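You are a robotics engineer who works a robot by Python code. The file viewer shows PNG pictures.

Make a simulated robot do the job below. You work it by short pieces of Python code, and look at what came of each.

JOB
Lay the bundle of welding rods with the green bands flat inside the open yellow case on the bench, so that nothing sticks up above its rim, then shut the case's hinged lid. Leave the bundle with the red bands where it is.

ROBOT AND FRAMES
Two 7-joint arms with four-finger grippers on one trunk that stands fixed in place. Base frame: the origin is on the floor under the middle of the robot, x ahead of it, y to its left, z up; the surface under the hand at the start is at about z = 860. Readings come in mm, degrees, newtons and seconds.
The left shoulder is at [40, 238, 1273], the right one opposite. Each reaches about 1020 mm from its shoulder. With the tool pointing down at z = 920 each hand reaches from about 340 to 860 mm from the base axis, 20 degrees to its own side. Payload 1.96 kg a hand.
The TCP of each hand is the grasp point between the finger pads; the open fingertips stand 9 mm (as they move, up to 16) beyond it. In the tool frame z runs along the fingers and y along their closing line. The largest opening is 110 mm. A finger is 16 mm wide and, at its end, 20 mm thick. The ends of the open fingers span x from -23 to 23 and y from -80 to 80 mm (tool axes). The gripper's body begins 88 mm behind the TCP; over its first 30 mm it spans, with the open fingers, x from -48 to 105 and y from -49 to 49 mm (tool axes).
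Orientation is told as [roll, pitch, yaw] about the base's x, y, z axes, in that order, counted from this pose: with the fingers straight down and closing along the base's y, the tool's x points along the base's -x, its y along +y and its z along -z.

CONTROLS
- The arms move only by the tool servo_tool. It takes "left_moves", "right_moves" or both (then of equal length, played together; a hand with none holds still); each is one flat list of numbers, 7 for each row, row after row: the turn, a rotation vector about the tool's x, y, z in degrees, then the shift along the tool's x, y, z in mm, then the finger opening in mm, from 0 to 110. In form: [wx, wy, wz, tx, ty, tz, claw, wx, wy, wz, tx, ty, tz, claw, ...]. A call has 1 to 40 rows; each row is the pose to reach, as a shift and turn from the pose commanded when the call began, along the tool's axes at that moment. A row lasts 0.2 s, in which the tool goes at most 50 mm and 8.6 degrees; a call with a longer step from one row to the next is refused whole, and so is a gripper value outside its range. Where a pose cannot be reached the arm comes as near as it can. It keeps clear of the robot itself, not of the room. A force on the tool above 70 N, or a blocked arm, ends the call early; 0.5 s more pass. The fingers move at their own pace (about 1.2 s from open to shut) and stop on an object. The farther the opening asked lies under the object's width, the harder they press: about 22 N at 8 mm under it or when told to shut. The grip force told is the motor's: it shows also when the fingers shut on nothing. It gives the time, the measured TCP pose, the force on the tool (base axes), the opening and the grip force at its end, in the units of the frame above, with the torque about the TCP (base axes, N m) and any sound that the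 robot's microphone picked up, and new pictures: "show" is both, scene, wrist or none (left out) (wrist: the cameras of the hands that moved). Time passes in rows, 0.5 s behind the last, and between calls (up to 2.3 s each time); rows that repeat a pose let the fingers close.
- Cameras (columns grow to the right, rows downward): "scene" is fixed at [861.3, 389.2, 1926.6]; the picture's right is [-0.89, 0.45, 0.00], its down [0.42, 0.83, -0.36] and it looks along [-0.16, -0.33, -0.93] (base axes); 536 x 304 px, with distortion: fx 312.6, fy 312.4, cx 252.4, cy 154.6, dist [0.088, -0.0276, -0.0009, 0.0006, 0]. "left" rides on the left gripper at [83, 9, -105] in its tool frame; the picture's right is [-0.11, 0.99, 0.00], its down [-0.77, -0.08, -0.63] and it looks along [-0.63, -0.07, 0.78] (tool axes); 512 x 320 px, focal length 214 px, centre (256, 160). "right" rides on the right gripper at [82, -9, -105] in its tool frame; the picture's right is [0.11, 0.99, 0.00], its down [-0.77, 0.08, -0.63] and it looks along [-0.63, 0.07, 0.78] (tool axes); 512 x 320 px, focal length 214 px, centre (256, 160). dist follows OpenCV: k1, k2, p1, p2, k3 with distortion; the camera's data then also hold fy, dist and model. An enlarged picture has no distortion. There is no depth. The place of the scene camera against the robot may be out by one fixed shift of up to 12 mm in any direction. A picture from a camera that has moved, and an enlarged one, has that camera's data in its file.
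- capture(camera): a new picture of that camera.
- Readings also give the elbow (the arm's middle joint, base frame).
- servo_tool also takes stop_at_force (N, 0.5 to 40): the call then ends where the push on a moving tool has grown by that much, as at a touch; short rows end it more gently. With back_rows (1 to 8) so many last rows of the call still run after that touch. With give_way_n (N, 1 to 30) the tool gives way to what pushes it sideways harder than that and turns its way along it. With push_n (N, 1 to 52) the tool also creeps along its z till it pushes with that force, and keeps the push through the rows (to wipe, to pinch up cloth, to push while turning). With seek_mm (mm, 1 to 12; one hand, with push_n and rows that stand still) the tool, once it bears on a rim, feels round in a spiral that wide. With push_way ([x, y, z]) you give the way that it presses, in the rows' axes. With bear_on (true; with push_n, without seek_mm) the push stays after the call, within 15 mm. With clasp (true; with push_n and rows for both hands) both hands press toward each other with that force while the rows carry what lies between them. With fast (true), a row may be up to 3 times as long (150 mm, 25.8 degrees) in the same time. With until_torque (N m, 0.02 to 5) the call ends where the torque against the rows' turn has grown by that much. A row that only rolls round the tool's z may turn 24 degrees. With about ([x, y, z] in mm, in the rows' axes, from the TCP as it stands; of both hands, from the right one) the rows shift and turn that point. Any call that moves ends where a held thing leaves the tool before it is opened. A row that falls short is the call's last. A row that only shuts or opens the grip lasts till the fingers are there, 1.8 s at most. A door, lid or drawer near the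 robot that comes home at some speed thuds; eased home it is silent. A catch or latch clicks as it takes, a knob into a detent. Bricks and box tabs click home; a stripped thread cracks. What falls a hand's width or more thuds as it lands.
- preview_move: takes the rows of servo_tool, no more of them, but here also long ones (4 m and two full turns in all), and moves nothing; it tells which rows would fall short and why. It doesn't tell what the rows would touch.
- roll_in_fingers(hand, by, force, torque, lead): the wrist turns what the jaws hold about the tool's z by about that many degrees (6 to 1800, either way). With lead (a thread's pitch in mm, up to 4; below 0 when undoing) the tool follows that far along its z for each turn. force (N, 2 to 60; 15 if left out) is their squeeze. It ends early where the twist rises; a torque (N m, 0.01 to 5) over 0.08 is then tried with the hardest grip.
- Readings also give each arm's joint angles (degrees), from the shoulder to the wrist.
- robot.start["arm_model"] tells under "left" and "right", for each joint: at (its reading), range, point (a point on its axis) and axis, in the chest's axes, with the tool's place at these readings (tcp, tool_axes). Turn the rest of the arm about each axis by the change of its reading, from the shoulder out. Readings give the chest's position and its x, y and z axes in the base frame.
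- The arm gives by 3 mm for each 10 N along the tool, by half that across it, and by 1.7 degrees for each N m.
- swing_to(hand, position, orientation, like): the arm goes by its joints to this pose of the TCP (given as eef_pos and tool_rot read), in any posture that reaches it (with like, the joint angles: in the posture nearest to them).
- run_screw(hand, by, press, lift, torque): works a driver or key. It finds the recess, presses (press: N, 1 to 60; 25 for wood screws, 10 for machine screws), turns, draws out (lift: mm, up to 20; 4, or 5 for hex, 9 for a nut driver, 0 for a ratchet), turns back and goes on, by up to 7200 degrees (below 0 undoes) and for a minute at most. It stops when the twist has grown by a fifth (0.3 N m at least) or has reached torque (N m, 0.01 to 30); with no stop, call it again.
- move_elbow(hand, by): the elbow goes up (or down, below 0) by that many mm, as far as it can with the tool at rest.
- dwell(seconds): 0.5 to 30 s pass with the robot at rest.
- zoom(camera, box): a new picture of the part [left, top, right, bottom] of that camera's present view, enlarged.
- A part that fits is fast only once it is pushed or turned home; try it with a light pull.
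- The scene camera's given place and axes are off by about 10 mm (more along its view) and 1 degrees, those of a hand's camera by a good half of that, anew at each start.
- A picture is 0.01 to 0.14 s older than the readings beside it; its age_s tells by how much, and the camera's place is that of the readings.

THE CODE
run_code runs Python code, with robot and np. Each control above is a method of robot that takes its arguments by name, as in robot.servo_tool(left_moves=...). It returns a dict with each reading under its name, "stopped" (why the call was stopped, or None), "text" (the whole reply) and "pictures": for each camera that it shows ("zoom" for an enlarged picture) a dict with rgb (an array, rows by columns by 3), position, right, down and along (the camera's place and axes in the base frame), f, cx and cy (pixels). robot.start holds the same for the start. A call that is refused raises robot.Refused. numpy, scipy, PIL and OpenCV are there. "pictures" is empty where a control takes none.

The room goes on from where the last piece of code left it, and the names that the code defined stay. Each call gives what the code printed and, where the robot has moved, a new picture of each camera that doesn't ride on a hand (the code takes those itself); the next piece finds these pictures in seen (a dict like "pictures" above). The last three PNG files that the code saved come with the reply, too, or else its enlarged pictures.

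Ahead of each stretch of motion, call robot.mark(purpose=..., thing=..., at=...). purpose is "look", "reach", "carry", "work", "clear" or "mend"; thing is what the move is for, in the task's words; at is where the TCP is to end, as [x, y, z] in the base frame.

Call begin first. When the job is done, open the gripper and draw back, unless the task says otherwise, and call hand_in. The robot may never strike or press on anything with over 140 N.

Request:
begin()

```text
The code runs in /workdir/runs/start0.
time: 0.0
left_eef_pos: [425.0, 137.2, 1262.6]
left_tool_rot: [0.0, 0.0, 0.0]
left_wrist_force: [0.3, -0.3, -1.2]
left_ft_torque: [0.02, 0.02, 0.0]
left_width: 110.0
left_gripper_force: 0.0
left_joint angles: [110.3, 35.7, -78.3, 120.8, -107.7, 125.9, -135.0]
left_elbow: [391.9, 470.0, 1409.8]
right_eef_pos: [422.5, -143.3, 1201.6]
right_tool_rot: [0.1, 0.1, -0.2]
right_wrist_force: [0.3, -0.4, 0.7]
right_ft_torque: [0.02, -0.01, -0.02]
right_width: 110.0
right_gripper_force: 0.1
right_joint angles: [105.5, 37.8, -81.7, 126.2, -110.0, 119.3, -129.9]
right_elbow: [394.5, -481.9, 1374.2]
chest position: [0.8, 0.4, 1273.2]
chest axes: [[1.0, 0.0, 0.0], [0.0, 1.0, 0.0], [0.0, 0.0, 1.0]]
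at 0 s; pictures: scene
```

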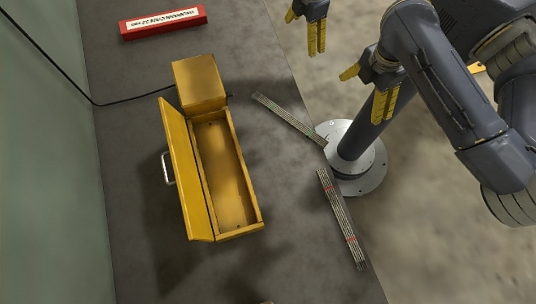

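```python
from PIL import Image
print(robot.start.keys())
print(robot.start['pictures'].keys())
p=robot.start['pictures']['scene']
print({k:v for k,v in p.items() if k!='rgb'})
print(robot.start['arm_model'])
def save(p,name,s=1):
    im=Image.fromarray(p['rgb'].astype(np.uint8))
    if s!=1: im=im.resize((int(im.width*s),int(im.height*s)),Image.BICUBIC)
    im.save(name)
z1=robot.zoom(camera='scene',box=[130,40,410,290])
print(z1['text'])
print({k:(v if k!='rgb' else v.shape) for k,v in z1['pictures']['zoom'].items()})
save(z1['pictures']['zoom'],'z1.png')
cl=robot.capture(camera='left');cr=robot.capture(camera='right')
save(cl['pictures']['left'],'l.png',2);save(cr['pictures']['right'],'r.png',2)
```

```text
dict_keys(['stopped', 'text', 'time', 'left_eef_pos', 'left_tool_rot', 'left_wrist_force', 'left_ft_torque', 'left_width', 'left_gripper_force', 'left_joint angles', 'left_elbow', 'right_eef_pos', 'right_tool_rot', 'right_wrist_force', 'right_ft_torque', 'right_width', 'right_gripper_force', 'right_joint angles', 'right_elbow', 'chest position', 'chest axes', 'pictures', 'arm_model'])
dict_keys(['scene', 'right', 'left'])
{'position': array([ 861.3,  389.2, 1926.6]), 'right': array([-0.8946,  0.4468,  0.    ]), 'down': array([ 0.4161,  0.8331, -0.3644]), 'along': array([-0.1628, -0.326 , -0.9312]), 'f': 312.6, 'cx': 252.4, 'cy': 154.6, 'fy': 312.4, 'dist': array([ 0.088 , -0.0276, -0.0009,  0.0006,  0.    ]), 'model': 'radial', 'age_s': 0.045}
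{'left': {'at': [110.31, 35.75, -78.26, 120.81, -107.73, 125.95, -135.03], 'range': [[-66.0, 170.0], [-23.0, 147.0], [-147.0, 147.0], [2.0, 144.0], [-164.0, 164.0], [-164.0, 164.0], [-172.0, 172.0]], 'point': [[40.0, 161.1, 0.0], [40.0, 238.3, 0.0], [141.1, 315.9, 37.4], [392.2, 470.5, 137.5], [422.9, 365.8, 173.0], [425.3, 136.5, 217.4], [425.3, 136.5, 162.4]], 'axis': [[0.0, -1.0, 0.0], [-0.3471, 0.0, 0.9378], [-0.7612, -0.5842, -0.2817], [0.4513, -0.1651, -0.877], [-0.0102, 0.9817, -0.1901], [0.6119, 0.6127, 0.5002], [-0.0001, 0.0001, 1.0]], 'slides': [False, False, False, False, False, False, False], 'tcp': [425.3, 136.5, -10.4], 'tool_axes': [[-1.0, -0.0001, -0.0001], [0.0, 1.0, 0.0], [0.0001, -0.0001, -1.0]]}, 'right': {'at': [105.45, 37.8, -81.74, 126.19, -110.0, 119.3, -129.88], 'range': [[-66.0, 170.0], [-23.0, 147.0], [-147.0, 147.0], [2.0, 144.0], [-164.0, 164.0], [-164.0, 164.0], [-172.0, 172.0]], 'point': [[40.0, -161.1, 0.0], [40.0, -238.3, 0.0], [141.1, -319.7, 28.0], [395.1, -483.7, 103.1], [425.1, -375.6, 127.5], [423.1, -143.7, 155.1], [423.1, -143.6, 100.1]], 'axis': [[0.0, -1.0, 0.0], [0.2665, 0.0, -0.9638], [0.7616, -0.6129, 0.2105], [-0.3486, -0.1135, 0.9304], [-0.0087, 0.993, 0.1179], [-0.6638, 0.5571, -0.499], [-0.0007, 0.0011, -1.0]], 'slides': [False, False, False, False, False, False, False], 'tcp': [422.9, -143.4, -72.8], 'tool_axes': [[-1.0, 0.002, 0.0007], [0.002, 1.0, 0.0011], [-0.0007, 0.0011, -1.0]]}}
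1.24 times; it has an f, cx and cy of its own
{'position': array([ 861.3,  389.2, 1926.6]), 'right': array([-0.8946,  0.4468,  0.    ]), 'down': array([ 0.4161,  0.8331, -0.3644]), 'along': array([-0.1628, -0.326 , -0.9312]), 'f': 387.9, 'cx': 247.2, 'cy': 140.4, 'age_s': 0.045, 'rgb': (306, 536, 3)}
at 0 s; pictures: z1.png, l.png, r.png
```

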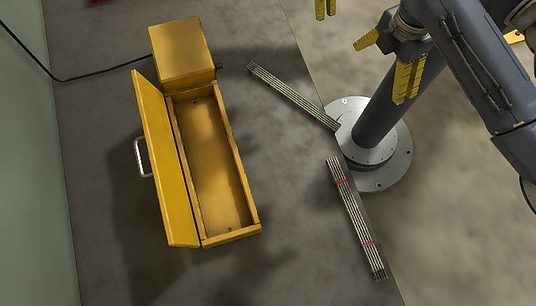

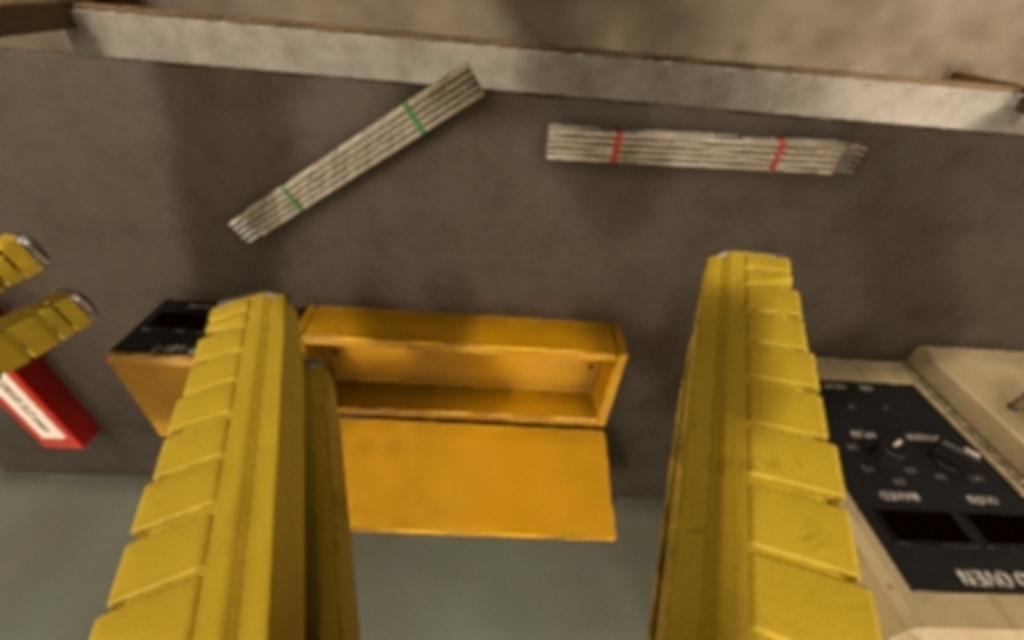

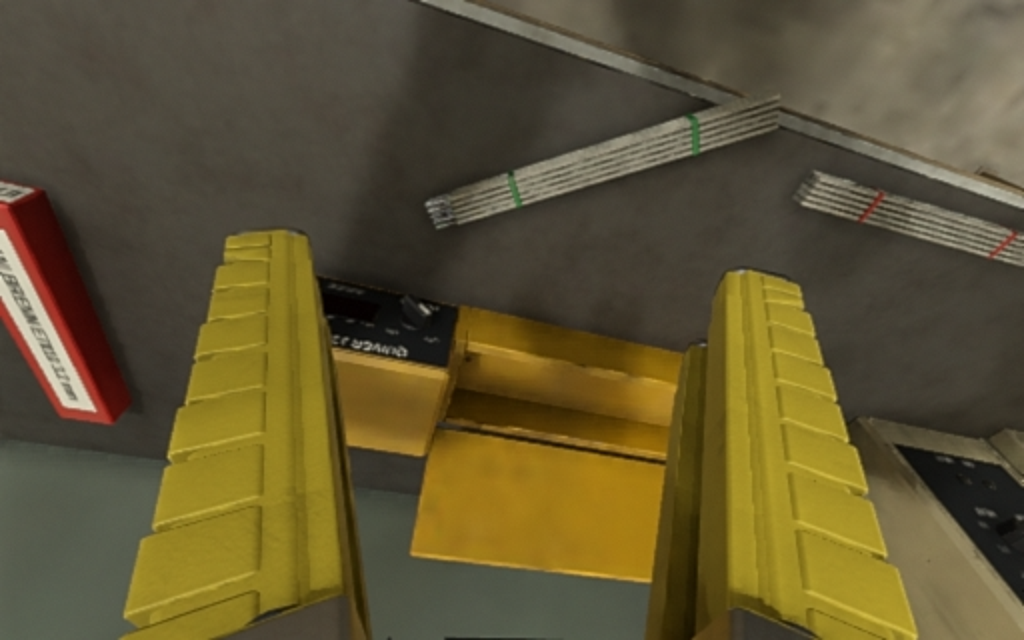

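```python
Z={}
def zm(name,cam,box,s=2):
    r=robot.zoom(camera=cam,box=box); p=r['pictures']['zoom']; Z[name]=p; save(p,name+'.png',s); print(name,r['text'],p['rgb'].shape,p['f'],p['cx'],p['cy']); return p
zm('case1','scene',[140,85,280,165])
zm('case2','scene',[150,170,290,250])
zm('bund','scene',[230,80,360,154])
```

```text
case1 3.85 times; it has an f, cx and cy of its own (306, 536, 3) 1202.5 428.8 266.1
case2 3.85 times; it has an f, cx and cy of its own (306, 536, 3) 1204.7 391.3 -59.0
bund 4.16 times; it has an f, cx and cy of its own (306, 536, 3) 1299.7 93.1 308.5
at 0 s; pictures: case1.png, case2.png, bund.png
```

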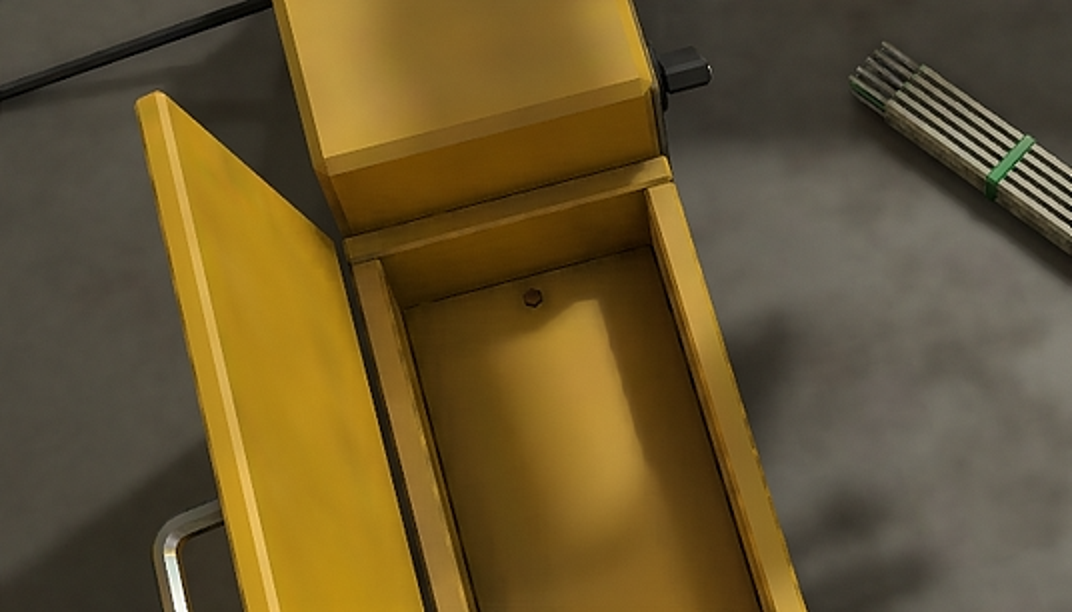

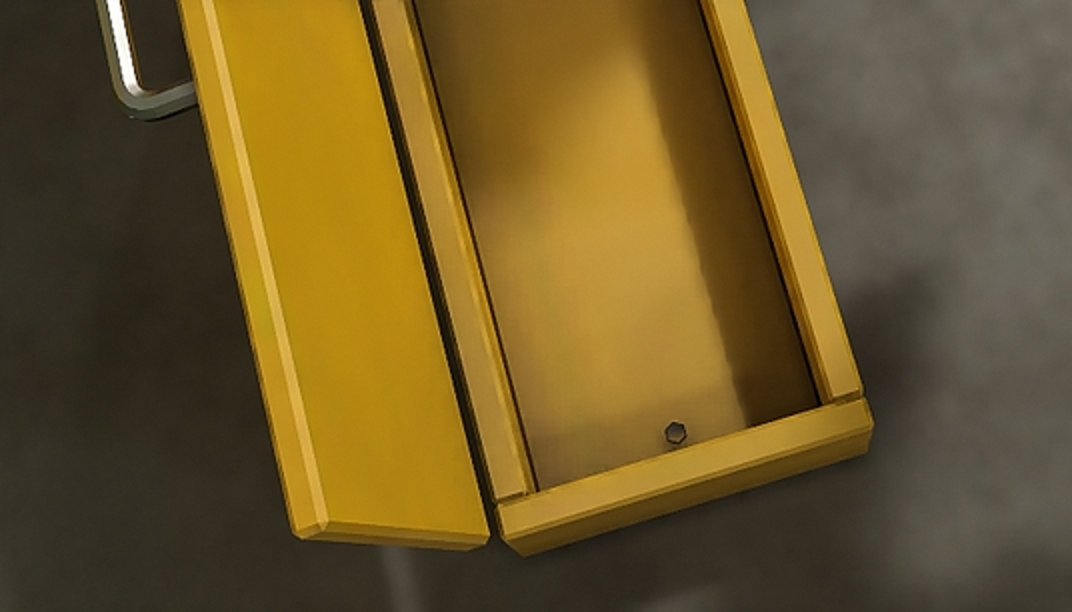

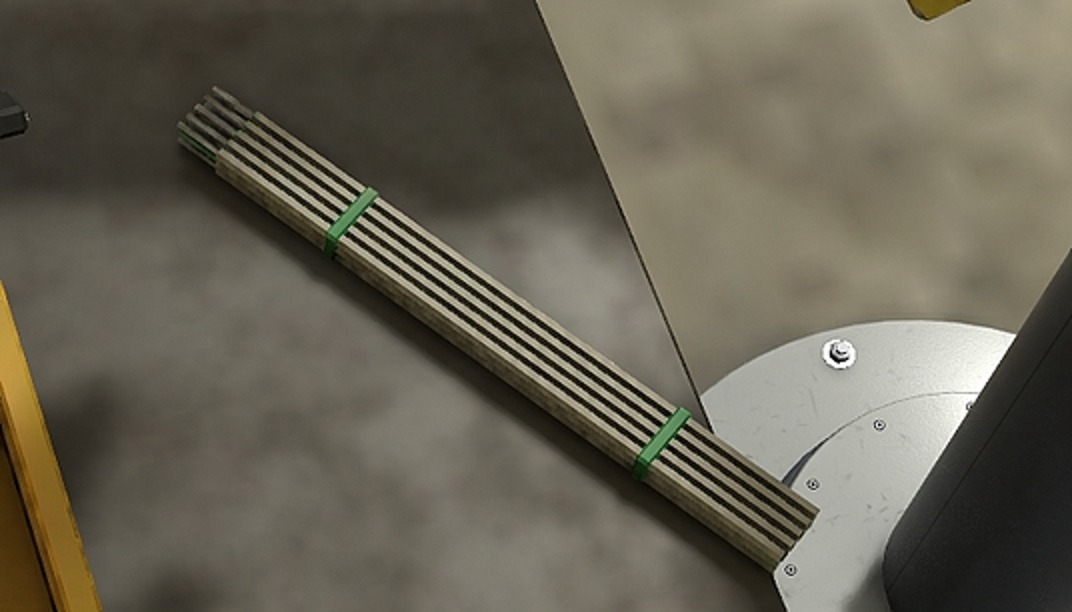

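```python
zm('lb','left',[100,20,260,130])
zm('rb','right',[200,30,410,130])
zm('lc','left',[135,140,335,280])
```

```text
lb 2.91 times; it has an f, cx and cy of its own (320, 512, 3) 621.9 477.1 407.3
rb 2.44 times; it has an f, cx and cy of its own (320, 512, 3) 521.2 136.5 355.0
lc 2.29 times; it has an f, cx and cy of its own (320, 512, 3) 488.6 304.0 45.7
at 0 s; pictures: lb.png, rb.png, lc.png
```

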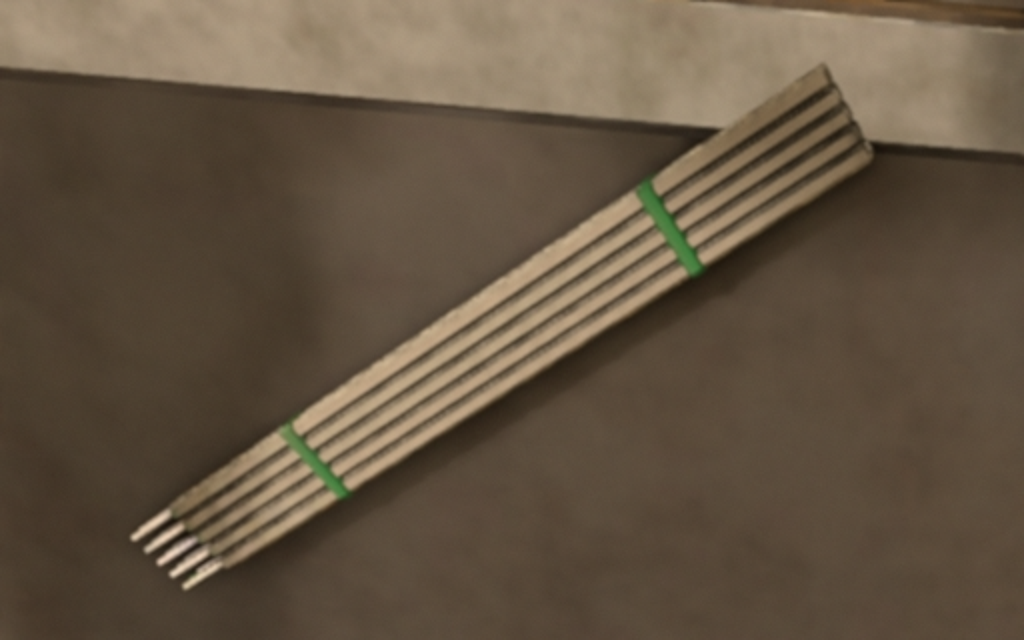

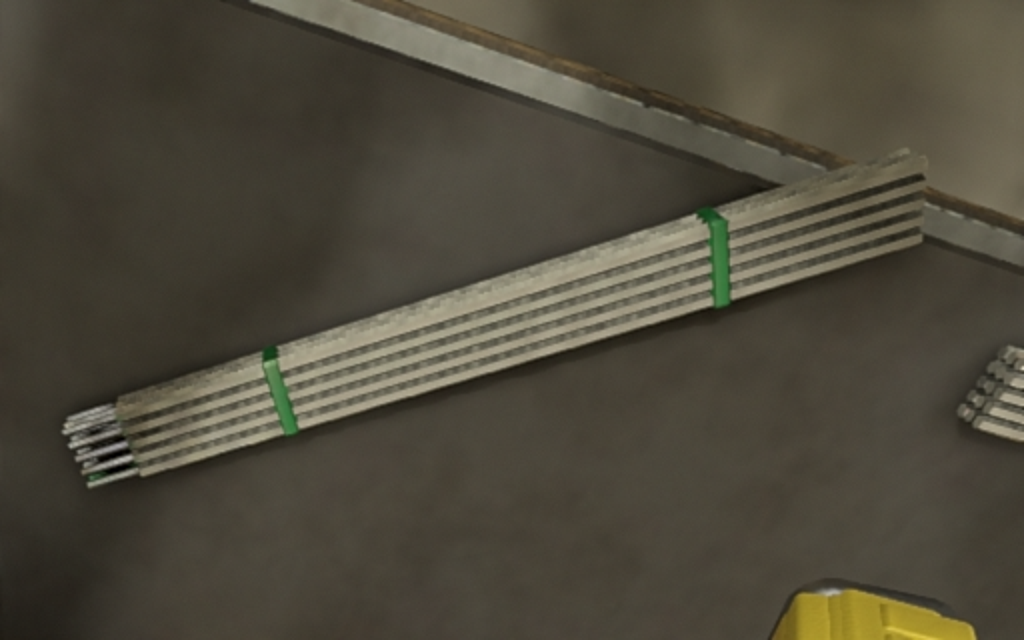

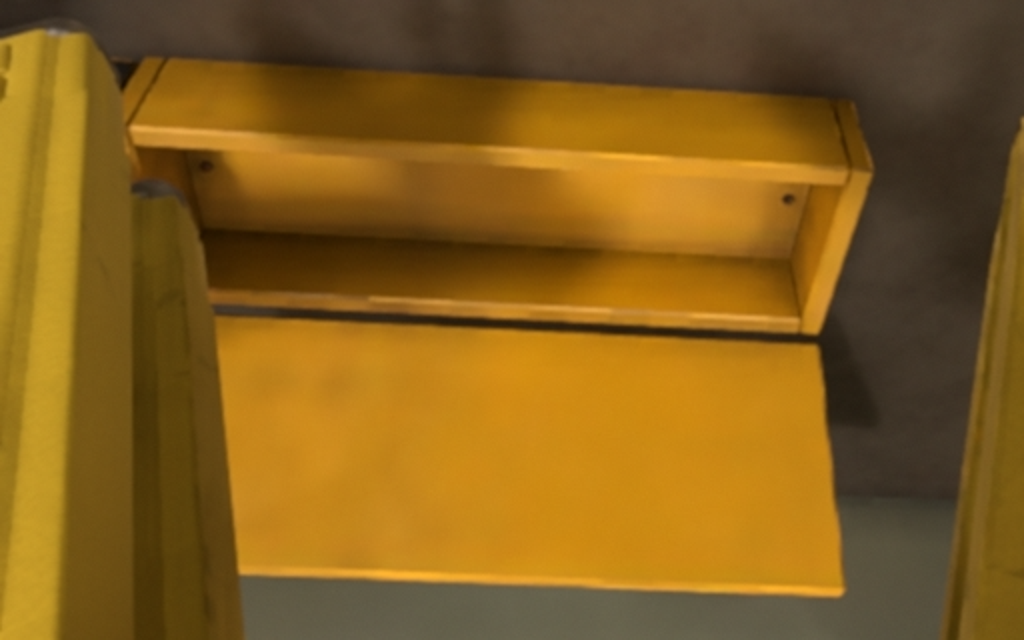

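```python
zm('rc','right',[150,130,370,300])
zm('handle','scene',[130,130,230,200])
zm('all','scene',[60,0,440,304])
```

```text
rc 1.88 times; it has an f, cx and cy of its own (320, 512, 3) 402.4 248.5 56.5
handle 4.38 times; it has an f, cx and cy of its own (306, 536, 3) 1368.9 581.6 107.7
all 1.03 times; it has an f, cx and cy of its own (306, 536, 3) 320.6 270.4 155.4
at 0 s; pictures: rc.png, handle.png, all.png
```

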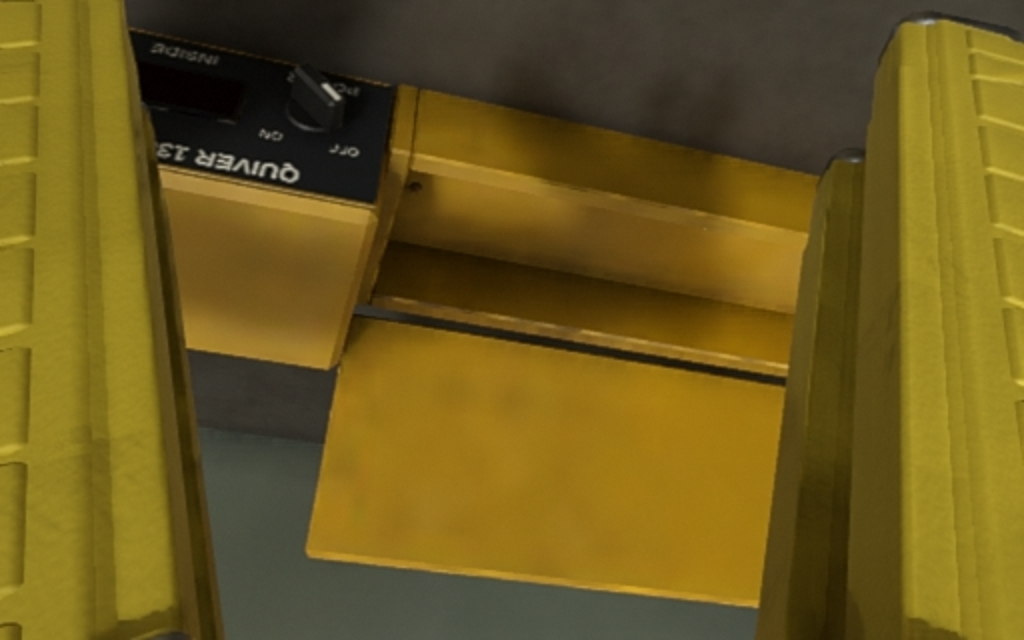

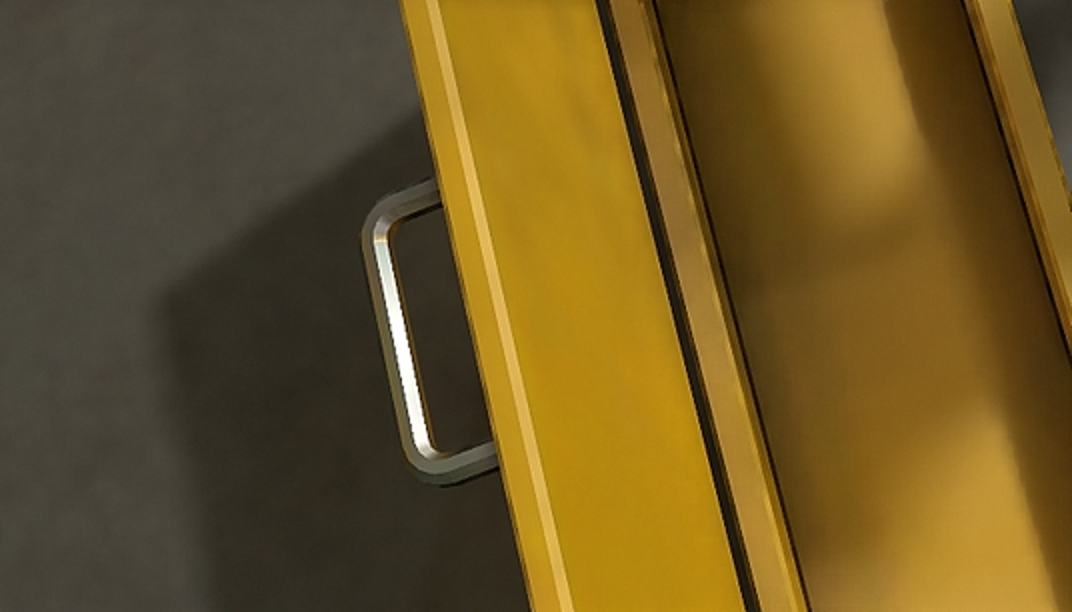

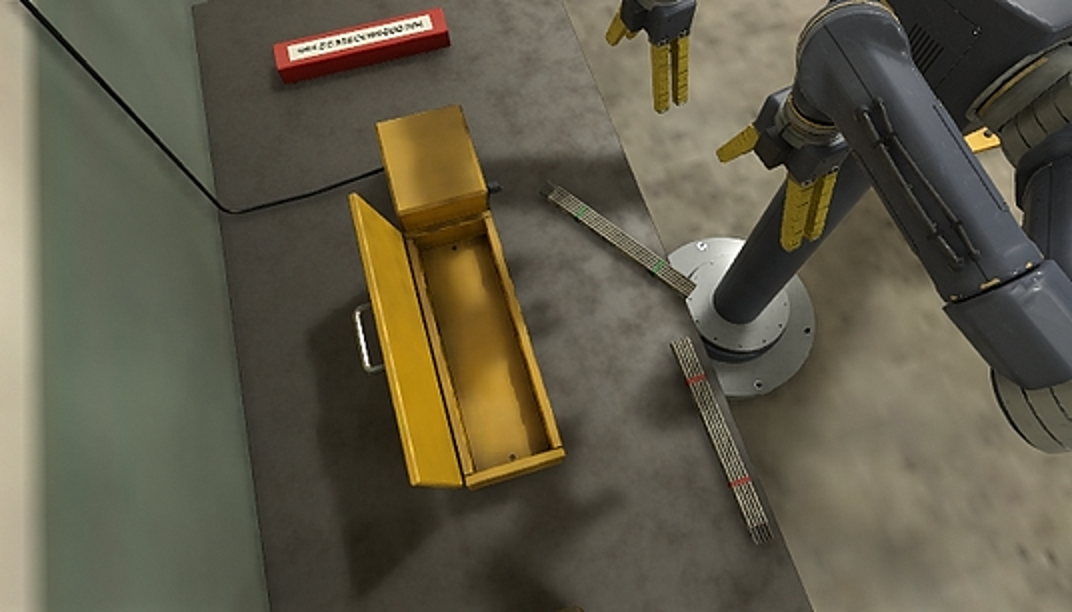

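```python
def ray(n,u,v,s=2):
    p=Z[n]; u=(u+0.5)/s-0.5; v=(v+0.5)/s-0.5
    d=np.array(p['along'])+np.array(p['right'])*(u-p['cx'])/p['f']+np.array(p['down'])*(v-p['cy'])/p['f']
    return np.array(p['position'],float),d/np.linalg.norm(d)
def tri(*obs):
    A=np.zeros((3,3));b=np.zeros(3);R=[ray(*o) for o in obs]
    for o,d in R:
        M=np.eye(3)-np.outer(d,d);A+=M;b+=M@o
    x=np.linalg.solve(A,b)
    return x.round(1),[round(float(np.linalg.norm(np.cross(x-o,d))),1) for o,d in R]
def onz(n,u,v,z):
    o,d=ray(n,u,v);return (o+d*(z-o[2])/d[2]).round(1)
def proj(n,X,s=2):
    p=Z[n];d=np.array(X)-p['position'];w=d@p['along']
    return np.array([(p['cx']+p['f']*(d@p['right'])/w+.5)*s-.5,(p['cy']+p['f']*(d@p['down'])/w+.5)*s-.5])
P={'Afar':[('bund',328,235),('lb',345,496),('rb',291,432)],
'Anear':[('bund',373,190),('lb',286,428),('rb',269,361)],
'Bfar':[('bund',640,461),('lb',697,273),('rb',722,304)],
'Bnear':[('bund',686,410),('lb',645,190),('rb',719,222)],
'endBfar':[('bund',783,555),('lb',872,153),('rb',921,238)],
'endBnear':[('bund',818,513),('lb',825,69),('rb',926,163)],
'endAfar':[('bund',179,125),('lb',185,586),('rb',88,486)],
'endAnear':[('bund',214,89),('lb',133,538),('rb',64,432)],
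'screw1':[('case1',533,297),('lc',206,166),('rc',415,186)],
'screw2':[('case2',676,432),('lc',789,199)],
'lidL':[('case2',325,528),('lc',843,592)],
'lidR':[('case1',162,94),('rc',307,554)],
'lidLb':[('case2',489,537),('lc',819,346)],
'lidRb':[('case1',333,240),('rc',353,318)],
'rimFRin':[('case1',648,190),('lc',133,146),('rc',410,169)],
'rimFRout':[('case1',674,184),('lc',130,127),('rc',413,155)],
'rimBRin':[('case1',380,260),('rc',374,296)],
'rimFLin':[('case2',833,397),('lc',845,185)],
'rimFLout':[('case2',861,390),('lc',850,169)],
'rimBLin':[('case2',528,492),('lc',800,318)],
'rimBLout':[('case2',497,499),('lc',800,333)],
'boxF':[('case1',645,85),('rc',374,212)],
'boxB':[('case1',325,165),('rc',335,368)],
}
for k,v in P.items():
    print(k,*tri(*v), tri(*v[1:]) if len(v)==3 else '')
```

```text
Afar [ 533.6 -124.9  878. ] [6.5, 8.8, 5.1] (array([ 528.6, -125.4,  890.3]), [5.4, 5.4])
Anear [ 503.6 -137.2  877.1] [6.6, 8.4, 4.7] (array([ 499.5, -137.7,  889.1]), [5.0, 5.0])
Bfar [462.7  40.1 876.5] [4.5, 7.9, 6.0] (array([459.6,  36.8, 887.4]), [5.7, 5.7])
Bnear [432.6  27.8 877.3] [4.5, 7.5, 5.5] (array([430.8,  24.8, 886.4]), [5.5, 5.5])
endBfar [430.1 108.8 875.1] [2.7, 6.3, 5.2] (array([429. , 105.9, 881.4]), [5.2, 5.2])
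endBnear [404.3  97.5 873.7] [3.4, 5.9, 4.7] (array([402.9,  94. , 882.6]), [4.2, 4.2])
endAfar [ 567.9 -211.5  876.5] [8.6, 9.3, 3.8] (array([ 561.7, -210.7,  890.1]), [4.5, 4.5])
endAnear [ 543.8 -222.1  876.2] [8.8, 9.6, 4.1] (array([ 537.4, -220.4,  891.2]), [4.7, 4.7])
screw1 [ 763.8 -168.2  878.5] [8.5, 10.8, 5.2] (array([ 755.1, -169.1,  889.5]), [6.7, 6.7])
screw2 [834.4 223.3 890.5] [6.9, 6.9] 
lidL [ 958.9  229.  1099.2] [9.2, 9.2] 
lidR [ 881.9 -210.7 1081.6] [5.3, 5.3] 
lidLb [919.4 236.3 951.2] [7.1, 7.1] 
lidRb [ 842.  -203.5  932.4] [3.8, 3.8] 
rimFRin [ 697.  -169.5  931.2] [9.7, 11.3, 4.9] (array([ 689. , -170.8,  942.1]), [6.5, 6.5])
rimFRout [ 684.7 -167.6  929.7] [9.5, 10.1, 4.0] (array([ 678.6, -169.4,  939. ]), [5.4, 5.4])
rimBRin [ 826.1 -189.2  923.3] [3.8, 3.8] 
rimFLin [772.8 248.2 942.2] [5.8, 5.8] 
rimFLout [761.2 250.8 940.7] [5.5, 5.5] 
rimBLin [899.1 225.  941.6] [7.9, 7.9] 
rimBLout [910.8 223.6 945.7] [6.9, 6.9] 
boxF [ 684.3 -186.4  975.1] [1.6, 1.6] 
boxB [ 831.6 -209.7  982.7] [2.8, 2.8]
at 0 s; pictures: none, as the robot has not moved
```

```python
zm('grip','scene',[320,30,440,135])
zm('bendA','scene',[245,88,295,120])
zm('rbA','right',[205,80,275,122])
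```

```text
grip 2.96 times; it has an f, cx and cy of its own (306, 536, 3) 925.0 -100.4 362.3
bendA 9.64 times; it has an f, cx and cy of its own (306, 536, 3) 3012.2 99.2 638.9
rbA 7.31 times; it has an f, cx and cy of its own (320, 512, 3) 1563.5 373.0 591.5
at 0 s; pictures: grip.png, bendA.png, rbA.png
```

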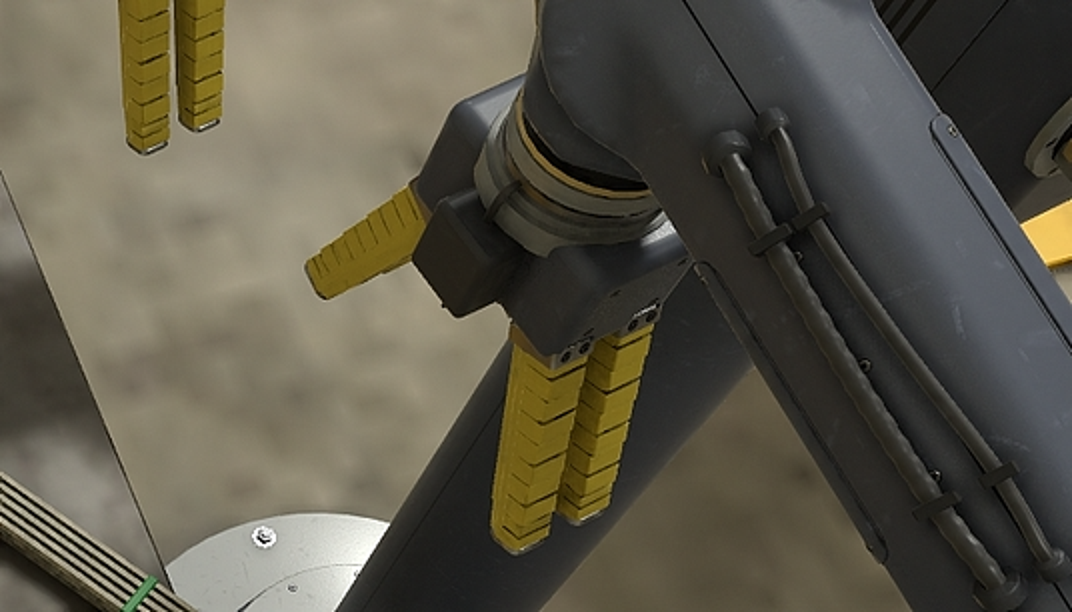

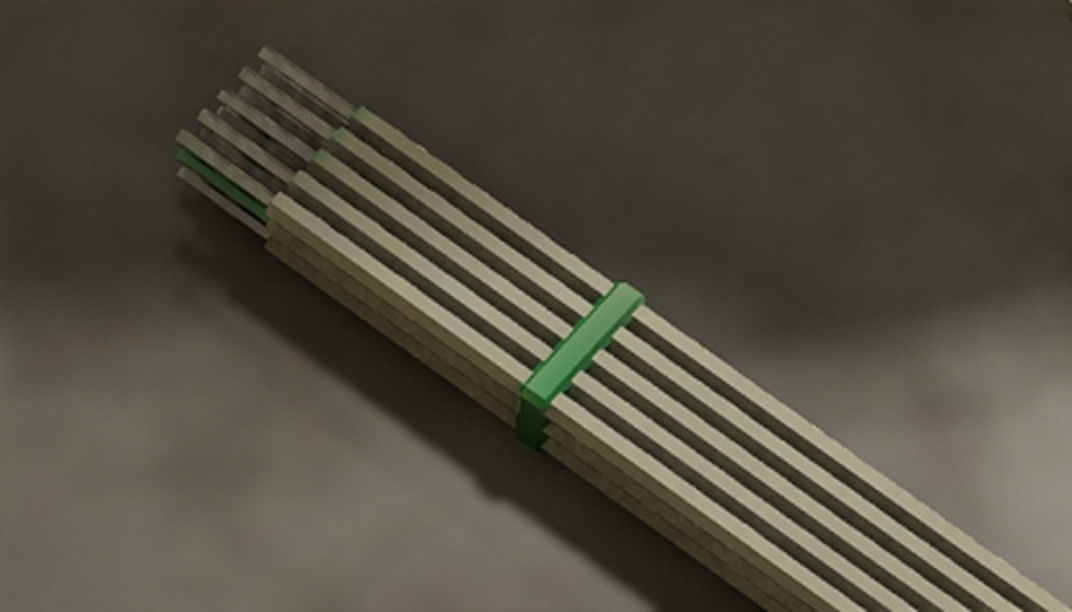

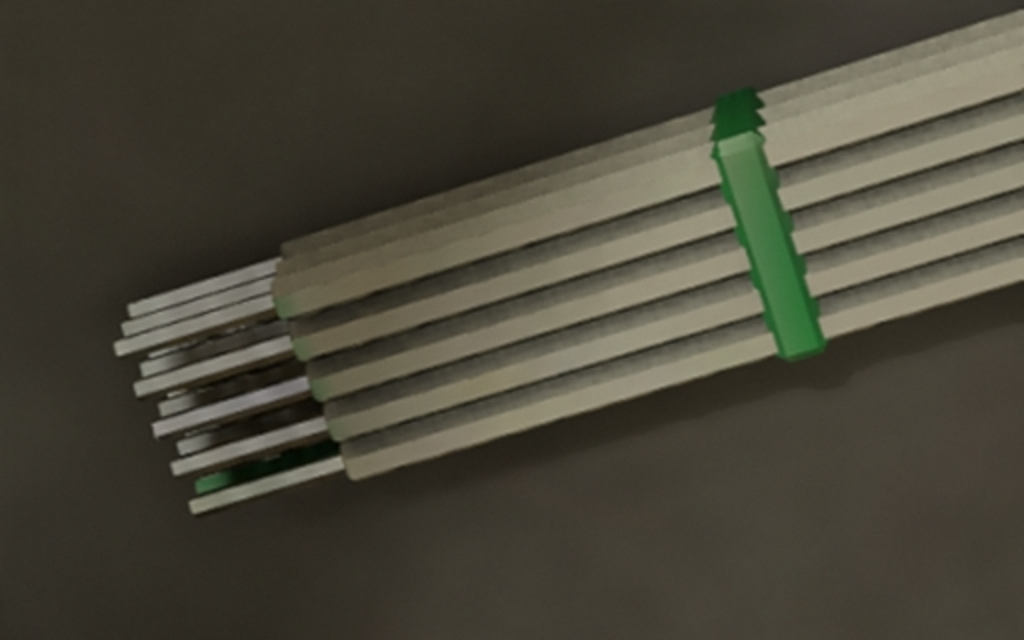

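```python
from scipy.optimize import least_squares
from scipy.spatial.transform import Rotation as Rot, Slerp
CAM={'case1':'s','case2':'s','bund':'s','handle':'s','all':'s','grip':'s','bendA':'s','lb':'l','lc':'l','rb':'r','rc':'r','rbA':'r'}
COR={'s':np.zeros(6),'l':np.zeros(6),'r':np.zeros(6)}
def campose(n,cor=None):
    p=Z[n];c=(cor or COR)[CAM[n]]
    R=np.array([p['right'],p['down'],p['along']]).T
    return np.array(p['position'])+R@c[:3], R@Rot.from_rotvec(np.radians(c[3:])).as_matrix()
def proj(n,X,cor=None,s=2):
    p=Z[n];o,R=campose(n,cor);d=R.T@(np.array(X)-o)
    return np.array([(p['cx']+p['f']*d[0]/d[2])*s,(p['cy']+p['f']*d[1]/d[2])*s])
def ray(n,u,v,s=2):
    p=Z[n];o,R=campose(n);d=R@np.array([(u/s-p['cx'])/p['f'],(v/s-p['cy'])/p['f'],1]);return o,d/np.linalg.norm(d)
LEV=[['Afar','Anear','Bfar','Bnear'],['endBfar','endBnear','endAfar','endAnear'],['screw1','screw2'],['lidL','lidR'],['lidLb','lidRb'],['rimFRin','rimFRout','rimBRin','rimFLin','rimFLout','rimBLin','rimBLout'],['boxF','boxB']]
def BA(P,LEV,zpri={'Afar':(880,5)},show=True):
    keys=list(P);X0=np.array([tri(*P[k])[0] for k in keys])
    def res(x):
        cor={'s':x[:6],'l':x[6:12],'r':x[12:18]};X=dict(zip(keys,x[18:].reshape(-1,3)));r=[]
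        for k in keys:
            for n,u,v in P[k]:
                r+=list((proj(n,X[k],cor)-[u,v])/2.5)
        r+=list(x[:6]/[9,9,12,.7,.7,.7])+list(x[6:12]/[3.5,3.5,4,.4,.4,.4])+list(x[12:18]/[3.5,3.5,4,.4,.4,.4])
        for g in LEV:
            z=np.array([X[k][2] for k in g if k in X]);r+=list((z-z.mean())/1.0)
        for k,(z,sd) in zpri.items(): r.append((X[k][2]-z)/sd)
        return np.array(r)
    s=least_squares(res,np.r_[COR['s'],COR['l'],COR['r'],X0.ravel()],loss='soft_l1',f_scale=2)
    COR.update({'s':s.x[:6],'l':s.x[6:12],'r':s.x[12:18]});X=dict(zip(keys,s.x[18:].reshape(-1,3)))
    if show:
        print('cost',s.cost,{k:v.round(2) for k,v in COR.items()})
        for k in keys: print(k,X[k].round(1),[float(np.linalg.norm(proj(n,X[k])-[u,v]).round(1)) for n,u,v in P[k]])
    return X
X=BA(P,LEV)
```

```text
cost 17.291022360973933 {'s': array([ -1.11,  -5.9 , -10.54,   0.19,   0.03,   0.47]), 'l': array([ 1.06, -5.5 ,  2.76,  0.46,  0.13, -0.24]), 'r': array([-0.98,  2.99, -0.39,  0.02, -0.03,  0.24])}
Afar [ 529.6 -125.1  882.6] [1.3, 0.7, 1.1]
Anear [ 499.7 -137.   882.5] [0.7, 1.4, 1.0]
Bfar [459.1  39.3 882.7] [1.5, 1.5, 2.1]
Bnear [429.5  27.2 883. ] [1.9, 2.4, 1.1]
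endBfar [427.1 107.7 881. ] [2.0, 1.5, 0.7]
endBnear [401.4  96.3 880.6] [1.1, 2.7, 2.6]
endAfar [ 563.7 -211.7  880.7] [1.1, 1.1, 1.6]
endAnear [ 539.6 -222.   880.7] [1.5, 1.1, 0.5]
screw1 [ 759.9 -170.   880.2] [0.8, 0.4, 1.0]
screw2 [831.6 220.7 880.3] [0.3, 0.5]
lidL [ 959.2  227.3 1088.8] [1.8, 3.8]
lidR [ 877.4 -215.2 1088.9] [1.2, 1.8]
lidLb [918.4 233.6 941.1] [0.7, 1.5]
lidRb [ 837.3 -207.8  941.5] [0.6, 0.9]
rimFRin [ 693.  -170.8  933. ] [2.0, 2.1, 0.7]
rimFRout [ 680.3 -168.3  932.7] [2.0, 0.6, 2.5]
rimBRin [ 821.4 -193.1  933. ] [0.2, 0.3]
rimFLin [769.  245.9 933.1] [0.8, 1.2]
rimFLout [757.1 248.5 932.9] [0.8, 1.1]
rimBLin [897.3 222.8 932.6] [0.9, 2.0]
rimBLout [910.  220.5 933.3] [1.2, 2.4]
boxF [ 679.2 -188.6  988.5] [2.5, 4.7]
boxB [ 827.3 -215.   989.8] [2.6, 3.6]
at 0 s; pictures: none, as the robot has not moved
```

```python
R0=np.diag([-1.,1,-1])
def Rof(rpy): return Rot.from_euler('xyz',rpy,degrees=True).as_matrix()@R0
def rpyof(R): return Rot.from_matrix(R@R0.T).as_euler('xyz',degrees=True)
def rv(ax,deg): return Rot.from_rotvec(np.radians(deg)*np.array(ax,float)/np.linalg.norm(ax)).as_matrix()
st=robot.start
CMD={h:[np.array(st[h+'_eef_pos'],float),Rof(st[h+'_tool_rot']),110.] for h in('left','right')}
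def rows(h,path):
    p0,Rr,_=CMD[h];out=[]
    for p,R,w in path:
        out+=list(np.degrees(Rot.from_matrix(Rr.T@R).as_rotvec()))+list(Rr.T@(np.array(p)-p0))+[w]
    return [float(x) for x in out]
AM=st['arm_model'];CH=np.array(st['chest position'])
def fk(h,q):
    m=AM[h];R=np.eye(3);t=np.zeros(3);pts=[]
    for i in range(7):
        a=np.array(m['axis'][i]);p=np.array(m['point'][i]);pts.append(R@p+t+CH)
        Ri=rv(a,q[i]-m['at'][i]);t=R@(p-Ri@p)+t;R=R@Ri
    return R@np.array(m['tcp'])+t+CH,R@np.array(m['tool_axes']).T,pts
def ik(h,p,R,q0):
    rg=np.array(AM[h]['range'])
    def f(q):
        a,b,_=fk(h,q);return np.r_[a-p,5*np.degrees(Rot.from_matrix(b.T@R).as_rotvec()),0.02*(q-q0)]
    s=least_squares(f,np.clip(q0,rg[:,0]+1,rg[:,1]-1),bounds=(rg[:,0],rg[:,1]));return s.x,np.linalg.norm(s.fun[:6])
def geo(X):
    global C,ax,nx,cyaw,B,bx,byaw
    C=np.mean([X[k] for k in('rimFRin','rimBRin','rimFLin','rimBLin')],0)
    ax=X['rimFLin']+X['rimBLin']-X['rimFRin']-X['rimBRin'];ax[2]=0;ax/=np.linalg.norm(ax);nx=np.array([ax[1],-ax[0],0]);cyaw=np.degrees(np.arctan2(ax[1],ax[0]))
    B=np.mean([X[k] for k in('endBfar','endBnear','endAfar','endAnear')],0)
    bx=X['endBfar']+X['endBnear']-X['endAfar']-X['endAnear'];bx[2]=0;L=np.linalg.norm(bx)/2;bx/=2*L;byaw=np.degrees(np.arctan2(bx[1],bx[0]))
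    print('C',C.round(1),cyaw,'B',B.round(1),byaw,L)
geo(X)
up=np.array([0,0,1.])
def cs(n,a,z): return np.array([C[0],C[1],0])+n*nx+a*ax+z*up
Rg=Rof([0,0,byaw]);Rp=Rof([0,0,cyaw])
path=[([B[0],B[1],1000],Rg,60),([B[0],B[1],880],Rg,60),([B[0],B[1],1000],Rg,60),(cs(-10,0,1000),Rp,60),(cs(-10,0,895),Rp,60),(cs(0,0,895),Rp,60),(cs(10,0,895),Rp,60)]
print(robot.preview_move(left_moves=rows('left',path))['text'])
q=np.array(st['left_joint angles'])
for p,R,w in path:
    q,e=ik('left',np.array(p),R,q);print(q.round(0),round(e,1),fk('left',q)[2][3].round(0))
```

```text
C [795.2  26.2 932.9] 79.6553721195091 B [483.  -57.4 880.8] 113.31365826224075 347.2078221544008
left hand would fall short: row 1, 2, 3, 6, 7 (row 1: the arm would meet the other arm; short by 24.0 mm and 8.0 degrees; no clear posture reaches the last pose from here; it does with the tool turned by [-5.0, -30.0, 0.0] degrees about the base axes)
[  69.    8.  -72.  106. -161.  140.  -30.] 0.0 [ 458.  271. 1125.]
[  59.    9.  -77.  101. -164.  127.  -27.] 0.0 [ 425.  278. 1054.]
[  71.    9.  -74.  106. -157.  137.  -27.] 0.0 [ 461.  274. 1134.]
[  82.   -3.  -73.   31. -146.  113. -105.] 0.0 [ 479.  186. 1224.]
[  76.  -10.  -70.   14. -145.   99. -107.] 0.1 [ 462.  133. 1183.]
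[  77.  -11.  -69.   10. -144.   96. -109.] 7.3 [ 460.  121. 1189.]
[  77.  -11.  -69.   10. -144.   95. -108.] 15.1 [ 460.  121. 1190.]
at 0 s; pictures: scene
```

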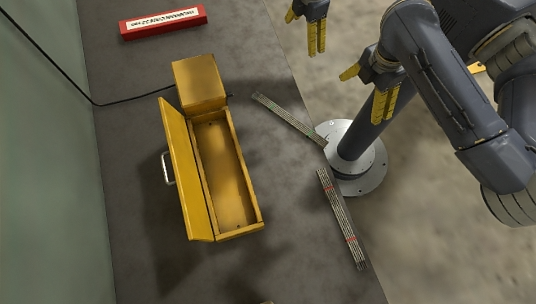

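```python
def lean(yaw,deg): # fingers point outward (+nx) by deg
    return rv(-ax,deg)@Rof([0,0,yaw])
print(lean(cyaw,30)[:,2])
HN,HZ=82,936
def lidpt(th,r,t,a):
    c,s=np.cos(np.radians(th)),np.sin(np.radians(th))
    return cs(HN-r*c+t*s,a,HZ+r*s+t*c)
for yaw in (cyaw-180,cyaw):
    q=np.array(st['right_joint angles']);print('yaw',yaw)
    for k in np.linspace(0,1,8)[1:]:
        q,e=ik('right',CMD['right'][0]*(1-k)+k*cs(40,-270,1170),rv(-ax,25*k)@Rof([0,0,yaw*k]),q)
    print(q.round(0),round(e,1),fk('right',q)[2][3].round(0))
    for th,le in((105,25),(90,25),(70,28),(50,35),(35,45),(25,50)):
        q,e=ik('right',lidpt(th,150,7,-170),lean(yaw,le),q);print(th,q.round(0),round(e,1),fk('right',q)[2][3].round(0))
```

```text
[ 0.49187273 -0.08978426 -0.8660254 ]
yaw -100.3446278804909
[  93.   32.  -79.   77. -145.  107.  -70.] 0.0 [ 433. -445. 1300.]
105 [  87.   11.  -77.   41. -145.   92.  -76.] 0.0 [ 482. -287. 1257.]
90 [  87.   17.  -79.   57. -147.   97.  -69.] 0.0 [ 474. -333. 1255.]
70 [  85.   23.  -80.   76. -152.  101.  -59.] 0.0 [ 461. -378. 1244.]
50 [  82.   27.  -82.   92. -162.  102.  -47.] 0.0 [ 447. -409. 1220.]
35 [  93.   28. -107.  102. -164.   89.  -19.] 0.0 [ 448. -415. 1283.]
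25 [ 104.   20. -129.  106. -164.   79.    6.] 0.0 [ 458. -368. 1353.]
yaw 79.6553721195091
[ 128.   23. -147.  100. -125.   44. -172.] 112.3 [ 385. -396. 1504.]
105 [ 113.   12. -147.   79. -121.   36. -172.] 116.7 [ 453. -309. 1422.]
90 [ 117.   12. -147.   85. -120.   38. -172.] 102.9 [ 444. -311. 1444.]
70 [ 119.   12. -147.   91. -120.   41. -172.] 69.8 [ 436. -309. 1462.]
50 [ 120.   11. -147.   95. -123.   46. -172.] 20.0 [ 436. -301. 1465.]
35 [ 117.   10. -147.  102. -144.   56. -159.] 0.0 [ 445. -296. 1448.]
25 [ 114.    9. -147.  105. -157.   65. -153.] 0.0 [ 454. -293. 1425.]
at 0 s; pictures: none, as the robot has not moved
```

```python
def ease(N,a=0.22):
    t=(np.arange(N)+.5)/N;v=np.minimum(1,np.minimum(t,1-t)/a+0.12);s=np.cumsum(v);return s/s[-1]
def bez(pts,s):
    pts=[np.array(p,float) for p in pts]
    while len(pts)>1: pts=[a*(1-s)+b*s for a,b in zip(pts,pts[1:])]
    return pts[0]
def bezu(pts):
    S=np.linspace(0,1,200);Q=np.array([bez(pts,s) for s in S]);L=np.r_[0,np.cumsum(np.linalg.norm(np.diff(Q,axis=0),axis=1))]+1e-9*S
    return lambda s: bez(pts,np.interp(s*L[-1],L,S))
def sl(Ra,Rb,s): return Ra@Rot.from_rotvec(np.clip(s,0,1)*Rot.from_matrix(Ra.T@Rb).as_rotvec()).as_matrix()
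def seg(h,pts,R,w,N,start=None):
    p0,Ra,w0=start or CMD[h];f=bezu([p0]+list(pts))
    return [(f(s),sl(Ra,R,s),w) for s in ease(N)]
def rep(r,hs=('left','right')):
    print('t',r['time'],'stopped',r['stopped'],{k:v for k,v in r.items() if 'sound' in k})
    for h in hs: print(h,*[f"{k}={np.array(r[h+'_'+k]).round(2).tolist()}" for k in('eef_pos','tool_rot','wrist_force','ft_torque','width','gripper_force','joint angles') if h+'_'+k in r])
def go(left=None,right=None,**kw):
    global last
    a={h+'_moves':rows(h,p) for h,p in(('left',left),('right',right)) if p}
    r=robot.servo_tool(**a,**kw);last=r
    for h,p in(('left',left),('right',right)):
        if p:
            CMD[h]=[np.array(p[-1][0],float),p[-1][1],p[-1][2]] if not r['stopped'] else [np.array(r[h+'_eef_pos'],float),Rof(r[h+'_tool_rot']),p[-1][2]]
    rep(r,[h for h,p in(('left',left),('right',right)) if p]);return r
def pv(left=None,right=None):
    print(robot.preview_move(**{h+'_moves':rows(h,p) for h,p in(('left',left),('right',right)) if p})['text'])
G=B+bx*3
pl=seg('left',[[440,110,1090],[G[0],G[1],1060],[G[0],G[1],955]],Rg,60,19)
pr=seg('right',[[520,-290,1200],cs(30,-290,1170)],lean(cyaw-180,25),45,19)
pv(pl,pr)
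```

```text
every row is in reach
at 0 s; pictures: scene
```

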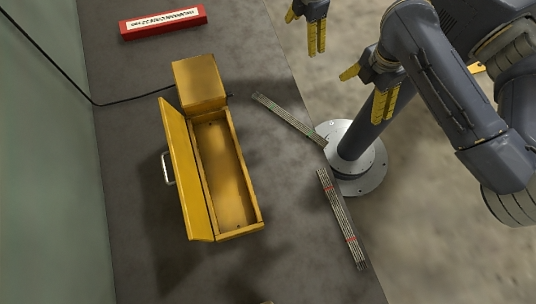

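```python
robot.mark(purpose='reach',thing='bundle of welding rods with the green bands',at=[float(G[0]),float(G[1]),880.])
r=go(pl,pr,show='wrist')
print(r['text'])
def keep(name,r,cam):
    Z[name]=r['pictures'][cam];CAM[name]=cam[0];save(Z[name],name+'.png',2)
keep('l1',r,'left');keep('r1',r,'right')
```

```text
t 4.3 stopped None {}
left eef_pos=[482.3, -55.4, 955.0] tool_rot=[0.2, 0.2, 113.3] wrist_force=[0.5, -0.1, 0.3] ft_torque=[0.01, -0.04, -0.04] width=61.6 gripper_force=2.5 joint angles=[73.7, 10.8, -84.3, 104.7, -144.9, 118.6, -14.6]
right eef_pos=[774.4, -263.7, 1169.9] tool_rot=[25.0, 0.0, -100.4] wrist_force=[-0.5, -1.0, 0.8] ft_torque=[-0.01, 0.01, -0.02] width=46.7 gripper_force=3.1 joint angles=[93.4, 34.7, -79.7, 80.2, -143.8, 106.7, -69.7]
time: 4.3
left_eef_pos: [482.3, -55.4, 955.0]
left_tool_rot: [0.2, 0.2, 113.3]
left_wrist_force: [0.5, -0.1, 0.3]
left_ft_torque: [0.01, -0.04, -0.04]
left_width: 61.6
left_gripper_force: 2.5
left_joint angles: [73.7, 10.8, -84.3, 104.7, -144.9, 118.6, -14.6]
left_elbow: [461.9, 288.3, 1154.5]
right_eef_pos: [774.4, -263.7, 1169.9]
right_tool_rot: [25.0, 0.0, -100.4]
right_wrist_force: [-0.5, -1.0, 0.8]
right_ft_torque: [-0.01, 0.01, -0.02]
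right_width: 46.7
right_gripper_force: 3.1
right_joint angles: [93.4, 34.7, -79.7, 80.2, -143.8, 106.7, -69.7]
right_elbow: [421.1, -464.5, 1301.7]
left joints allow a turn about the tool's z of: [180.0, -200.0]
right joints allow a turn about the tool's z of: [250.0, -110.0]
chest position: [0.7, 0.3, 1273.2]
chest axes: [[1.0, 0.0, 0.0001], [0.0, 1.0, 0.0001], [-0.0001, -0.0001, 1.0]]
at 4 s; pictures: scene, l1.png, r1.png
```

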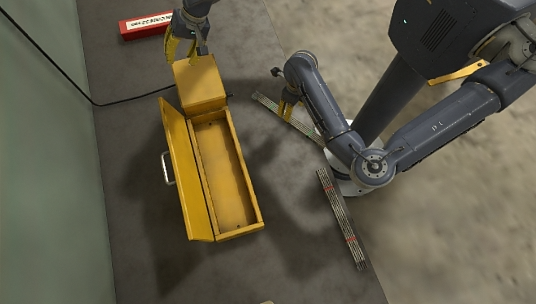

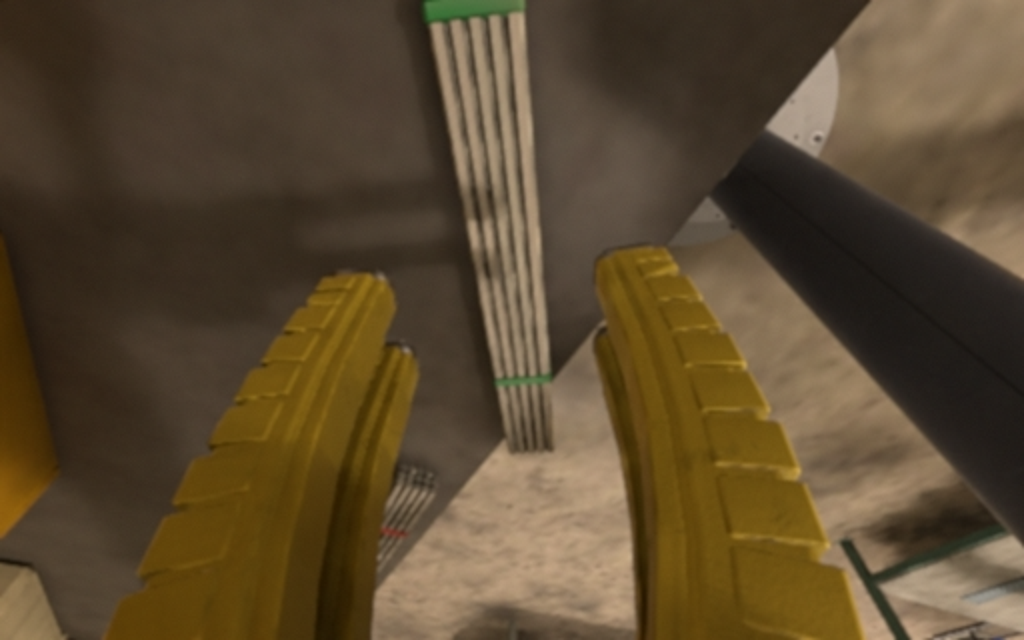

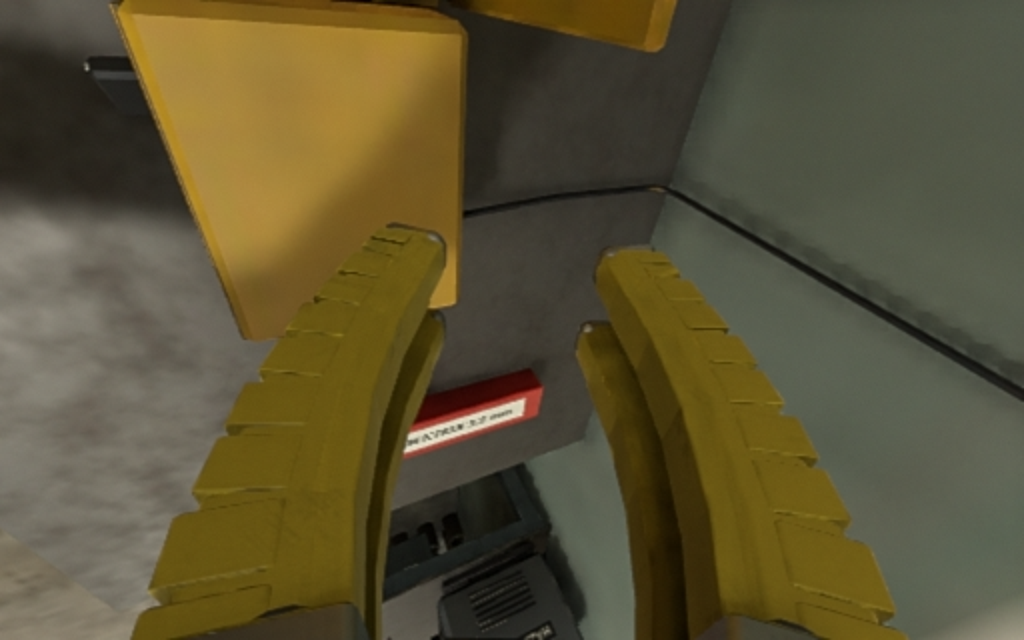

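```python
for k in('Afar','Anear','Bfar','Bnear','endBfar','endBnear'): print(k,proj('l1',X[k]).round(0))
for k in('lidR','boxF','boxB'): print(k,proj('r1',X[k]).round(0))
import cv2
from PIL import ImageDraw
def fingergrid(n,r,h,name):
    p=np.array(r[h+'_eef_pos']);R=Rof(r[h+'_tool_rot'])
    im=Image.fromarray(Z[n]['rgb']).resize((1024,640),Image.BICUBIC);d=ImageDraw.Draw(im)
    for y in range(-60,61,10):
        d.line([tuple(proj(n,p+R@[23,y,z])) for z in(-80,20)],fill=(0,255,255) if y%50 else (255,0,0))
    for z in range(-80,21,10):
        d.line([tuple(proj(n,p+R@[23,y,z])) for y in(-60,60)],fill=(0,255,255) if z%50 else (255,0,0))
    im.save(name)
fingergrid('l1',r,'left','g1.png');fingergrid('r1',r,'right','g2.png')
zm('rg','scene',[145,0,235,70]);CAM['rg']='s'
```

```text
Afar [427.   0.]
Anear [526. -10.]
Bfar [496. 382.]
Bnear [551. 379.]
endBfar [513. 455.]
endBnear [554. 451.]
lidR [648.  29.]
boxF [112. -12.]
boxB [458.  17.]
rg 4.49 times; it has an f, cx and cy of its own (306, 536, 3) 1402.9 543.6 680.2
at 4 s; pictures: g1.png, g2.png, rg.png
```

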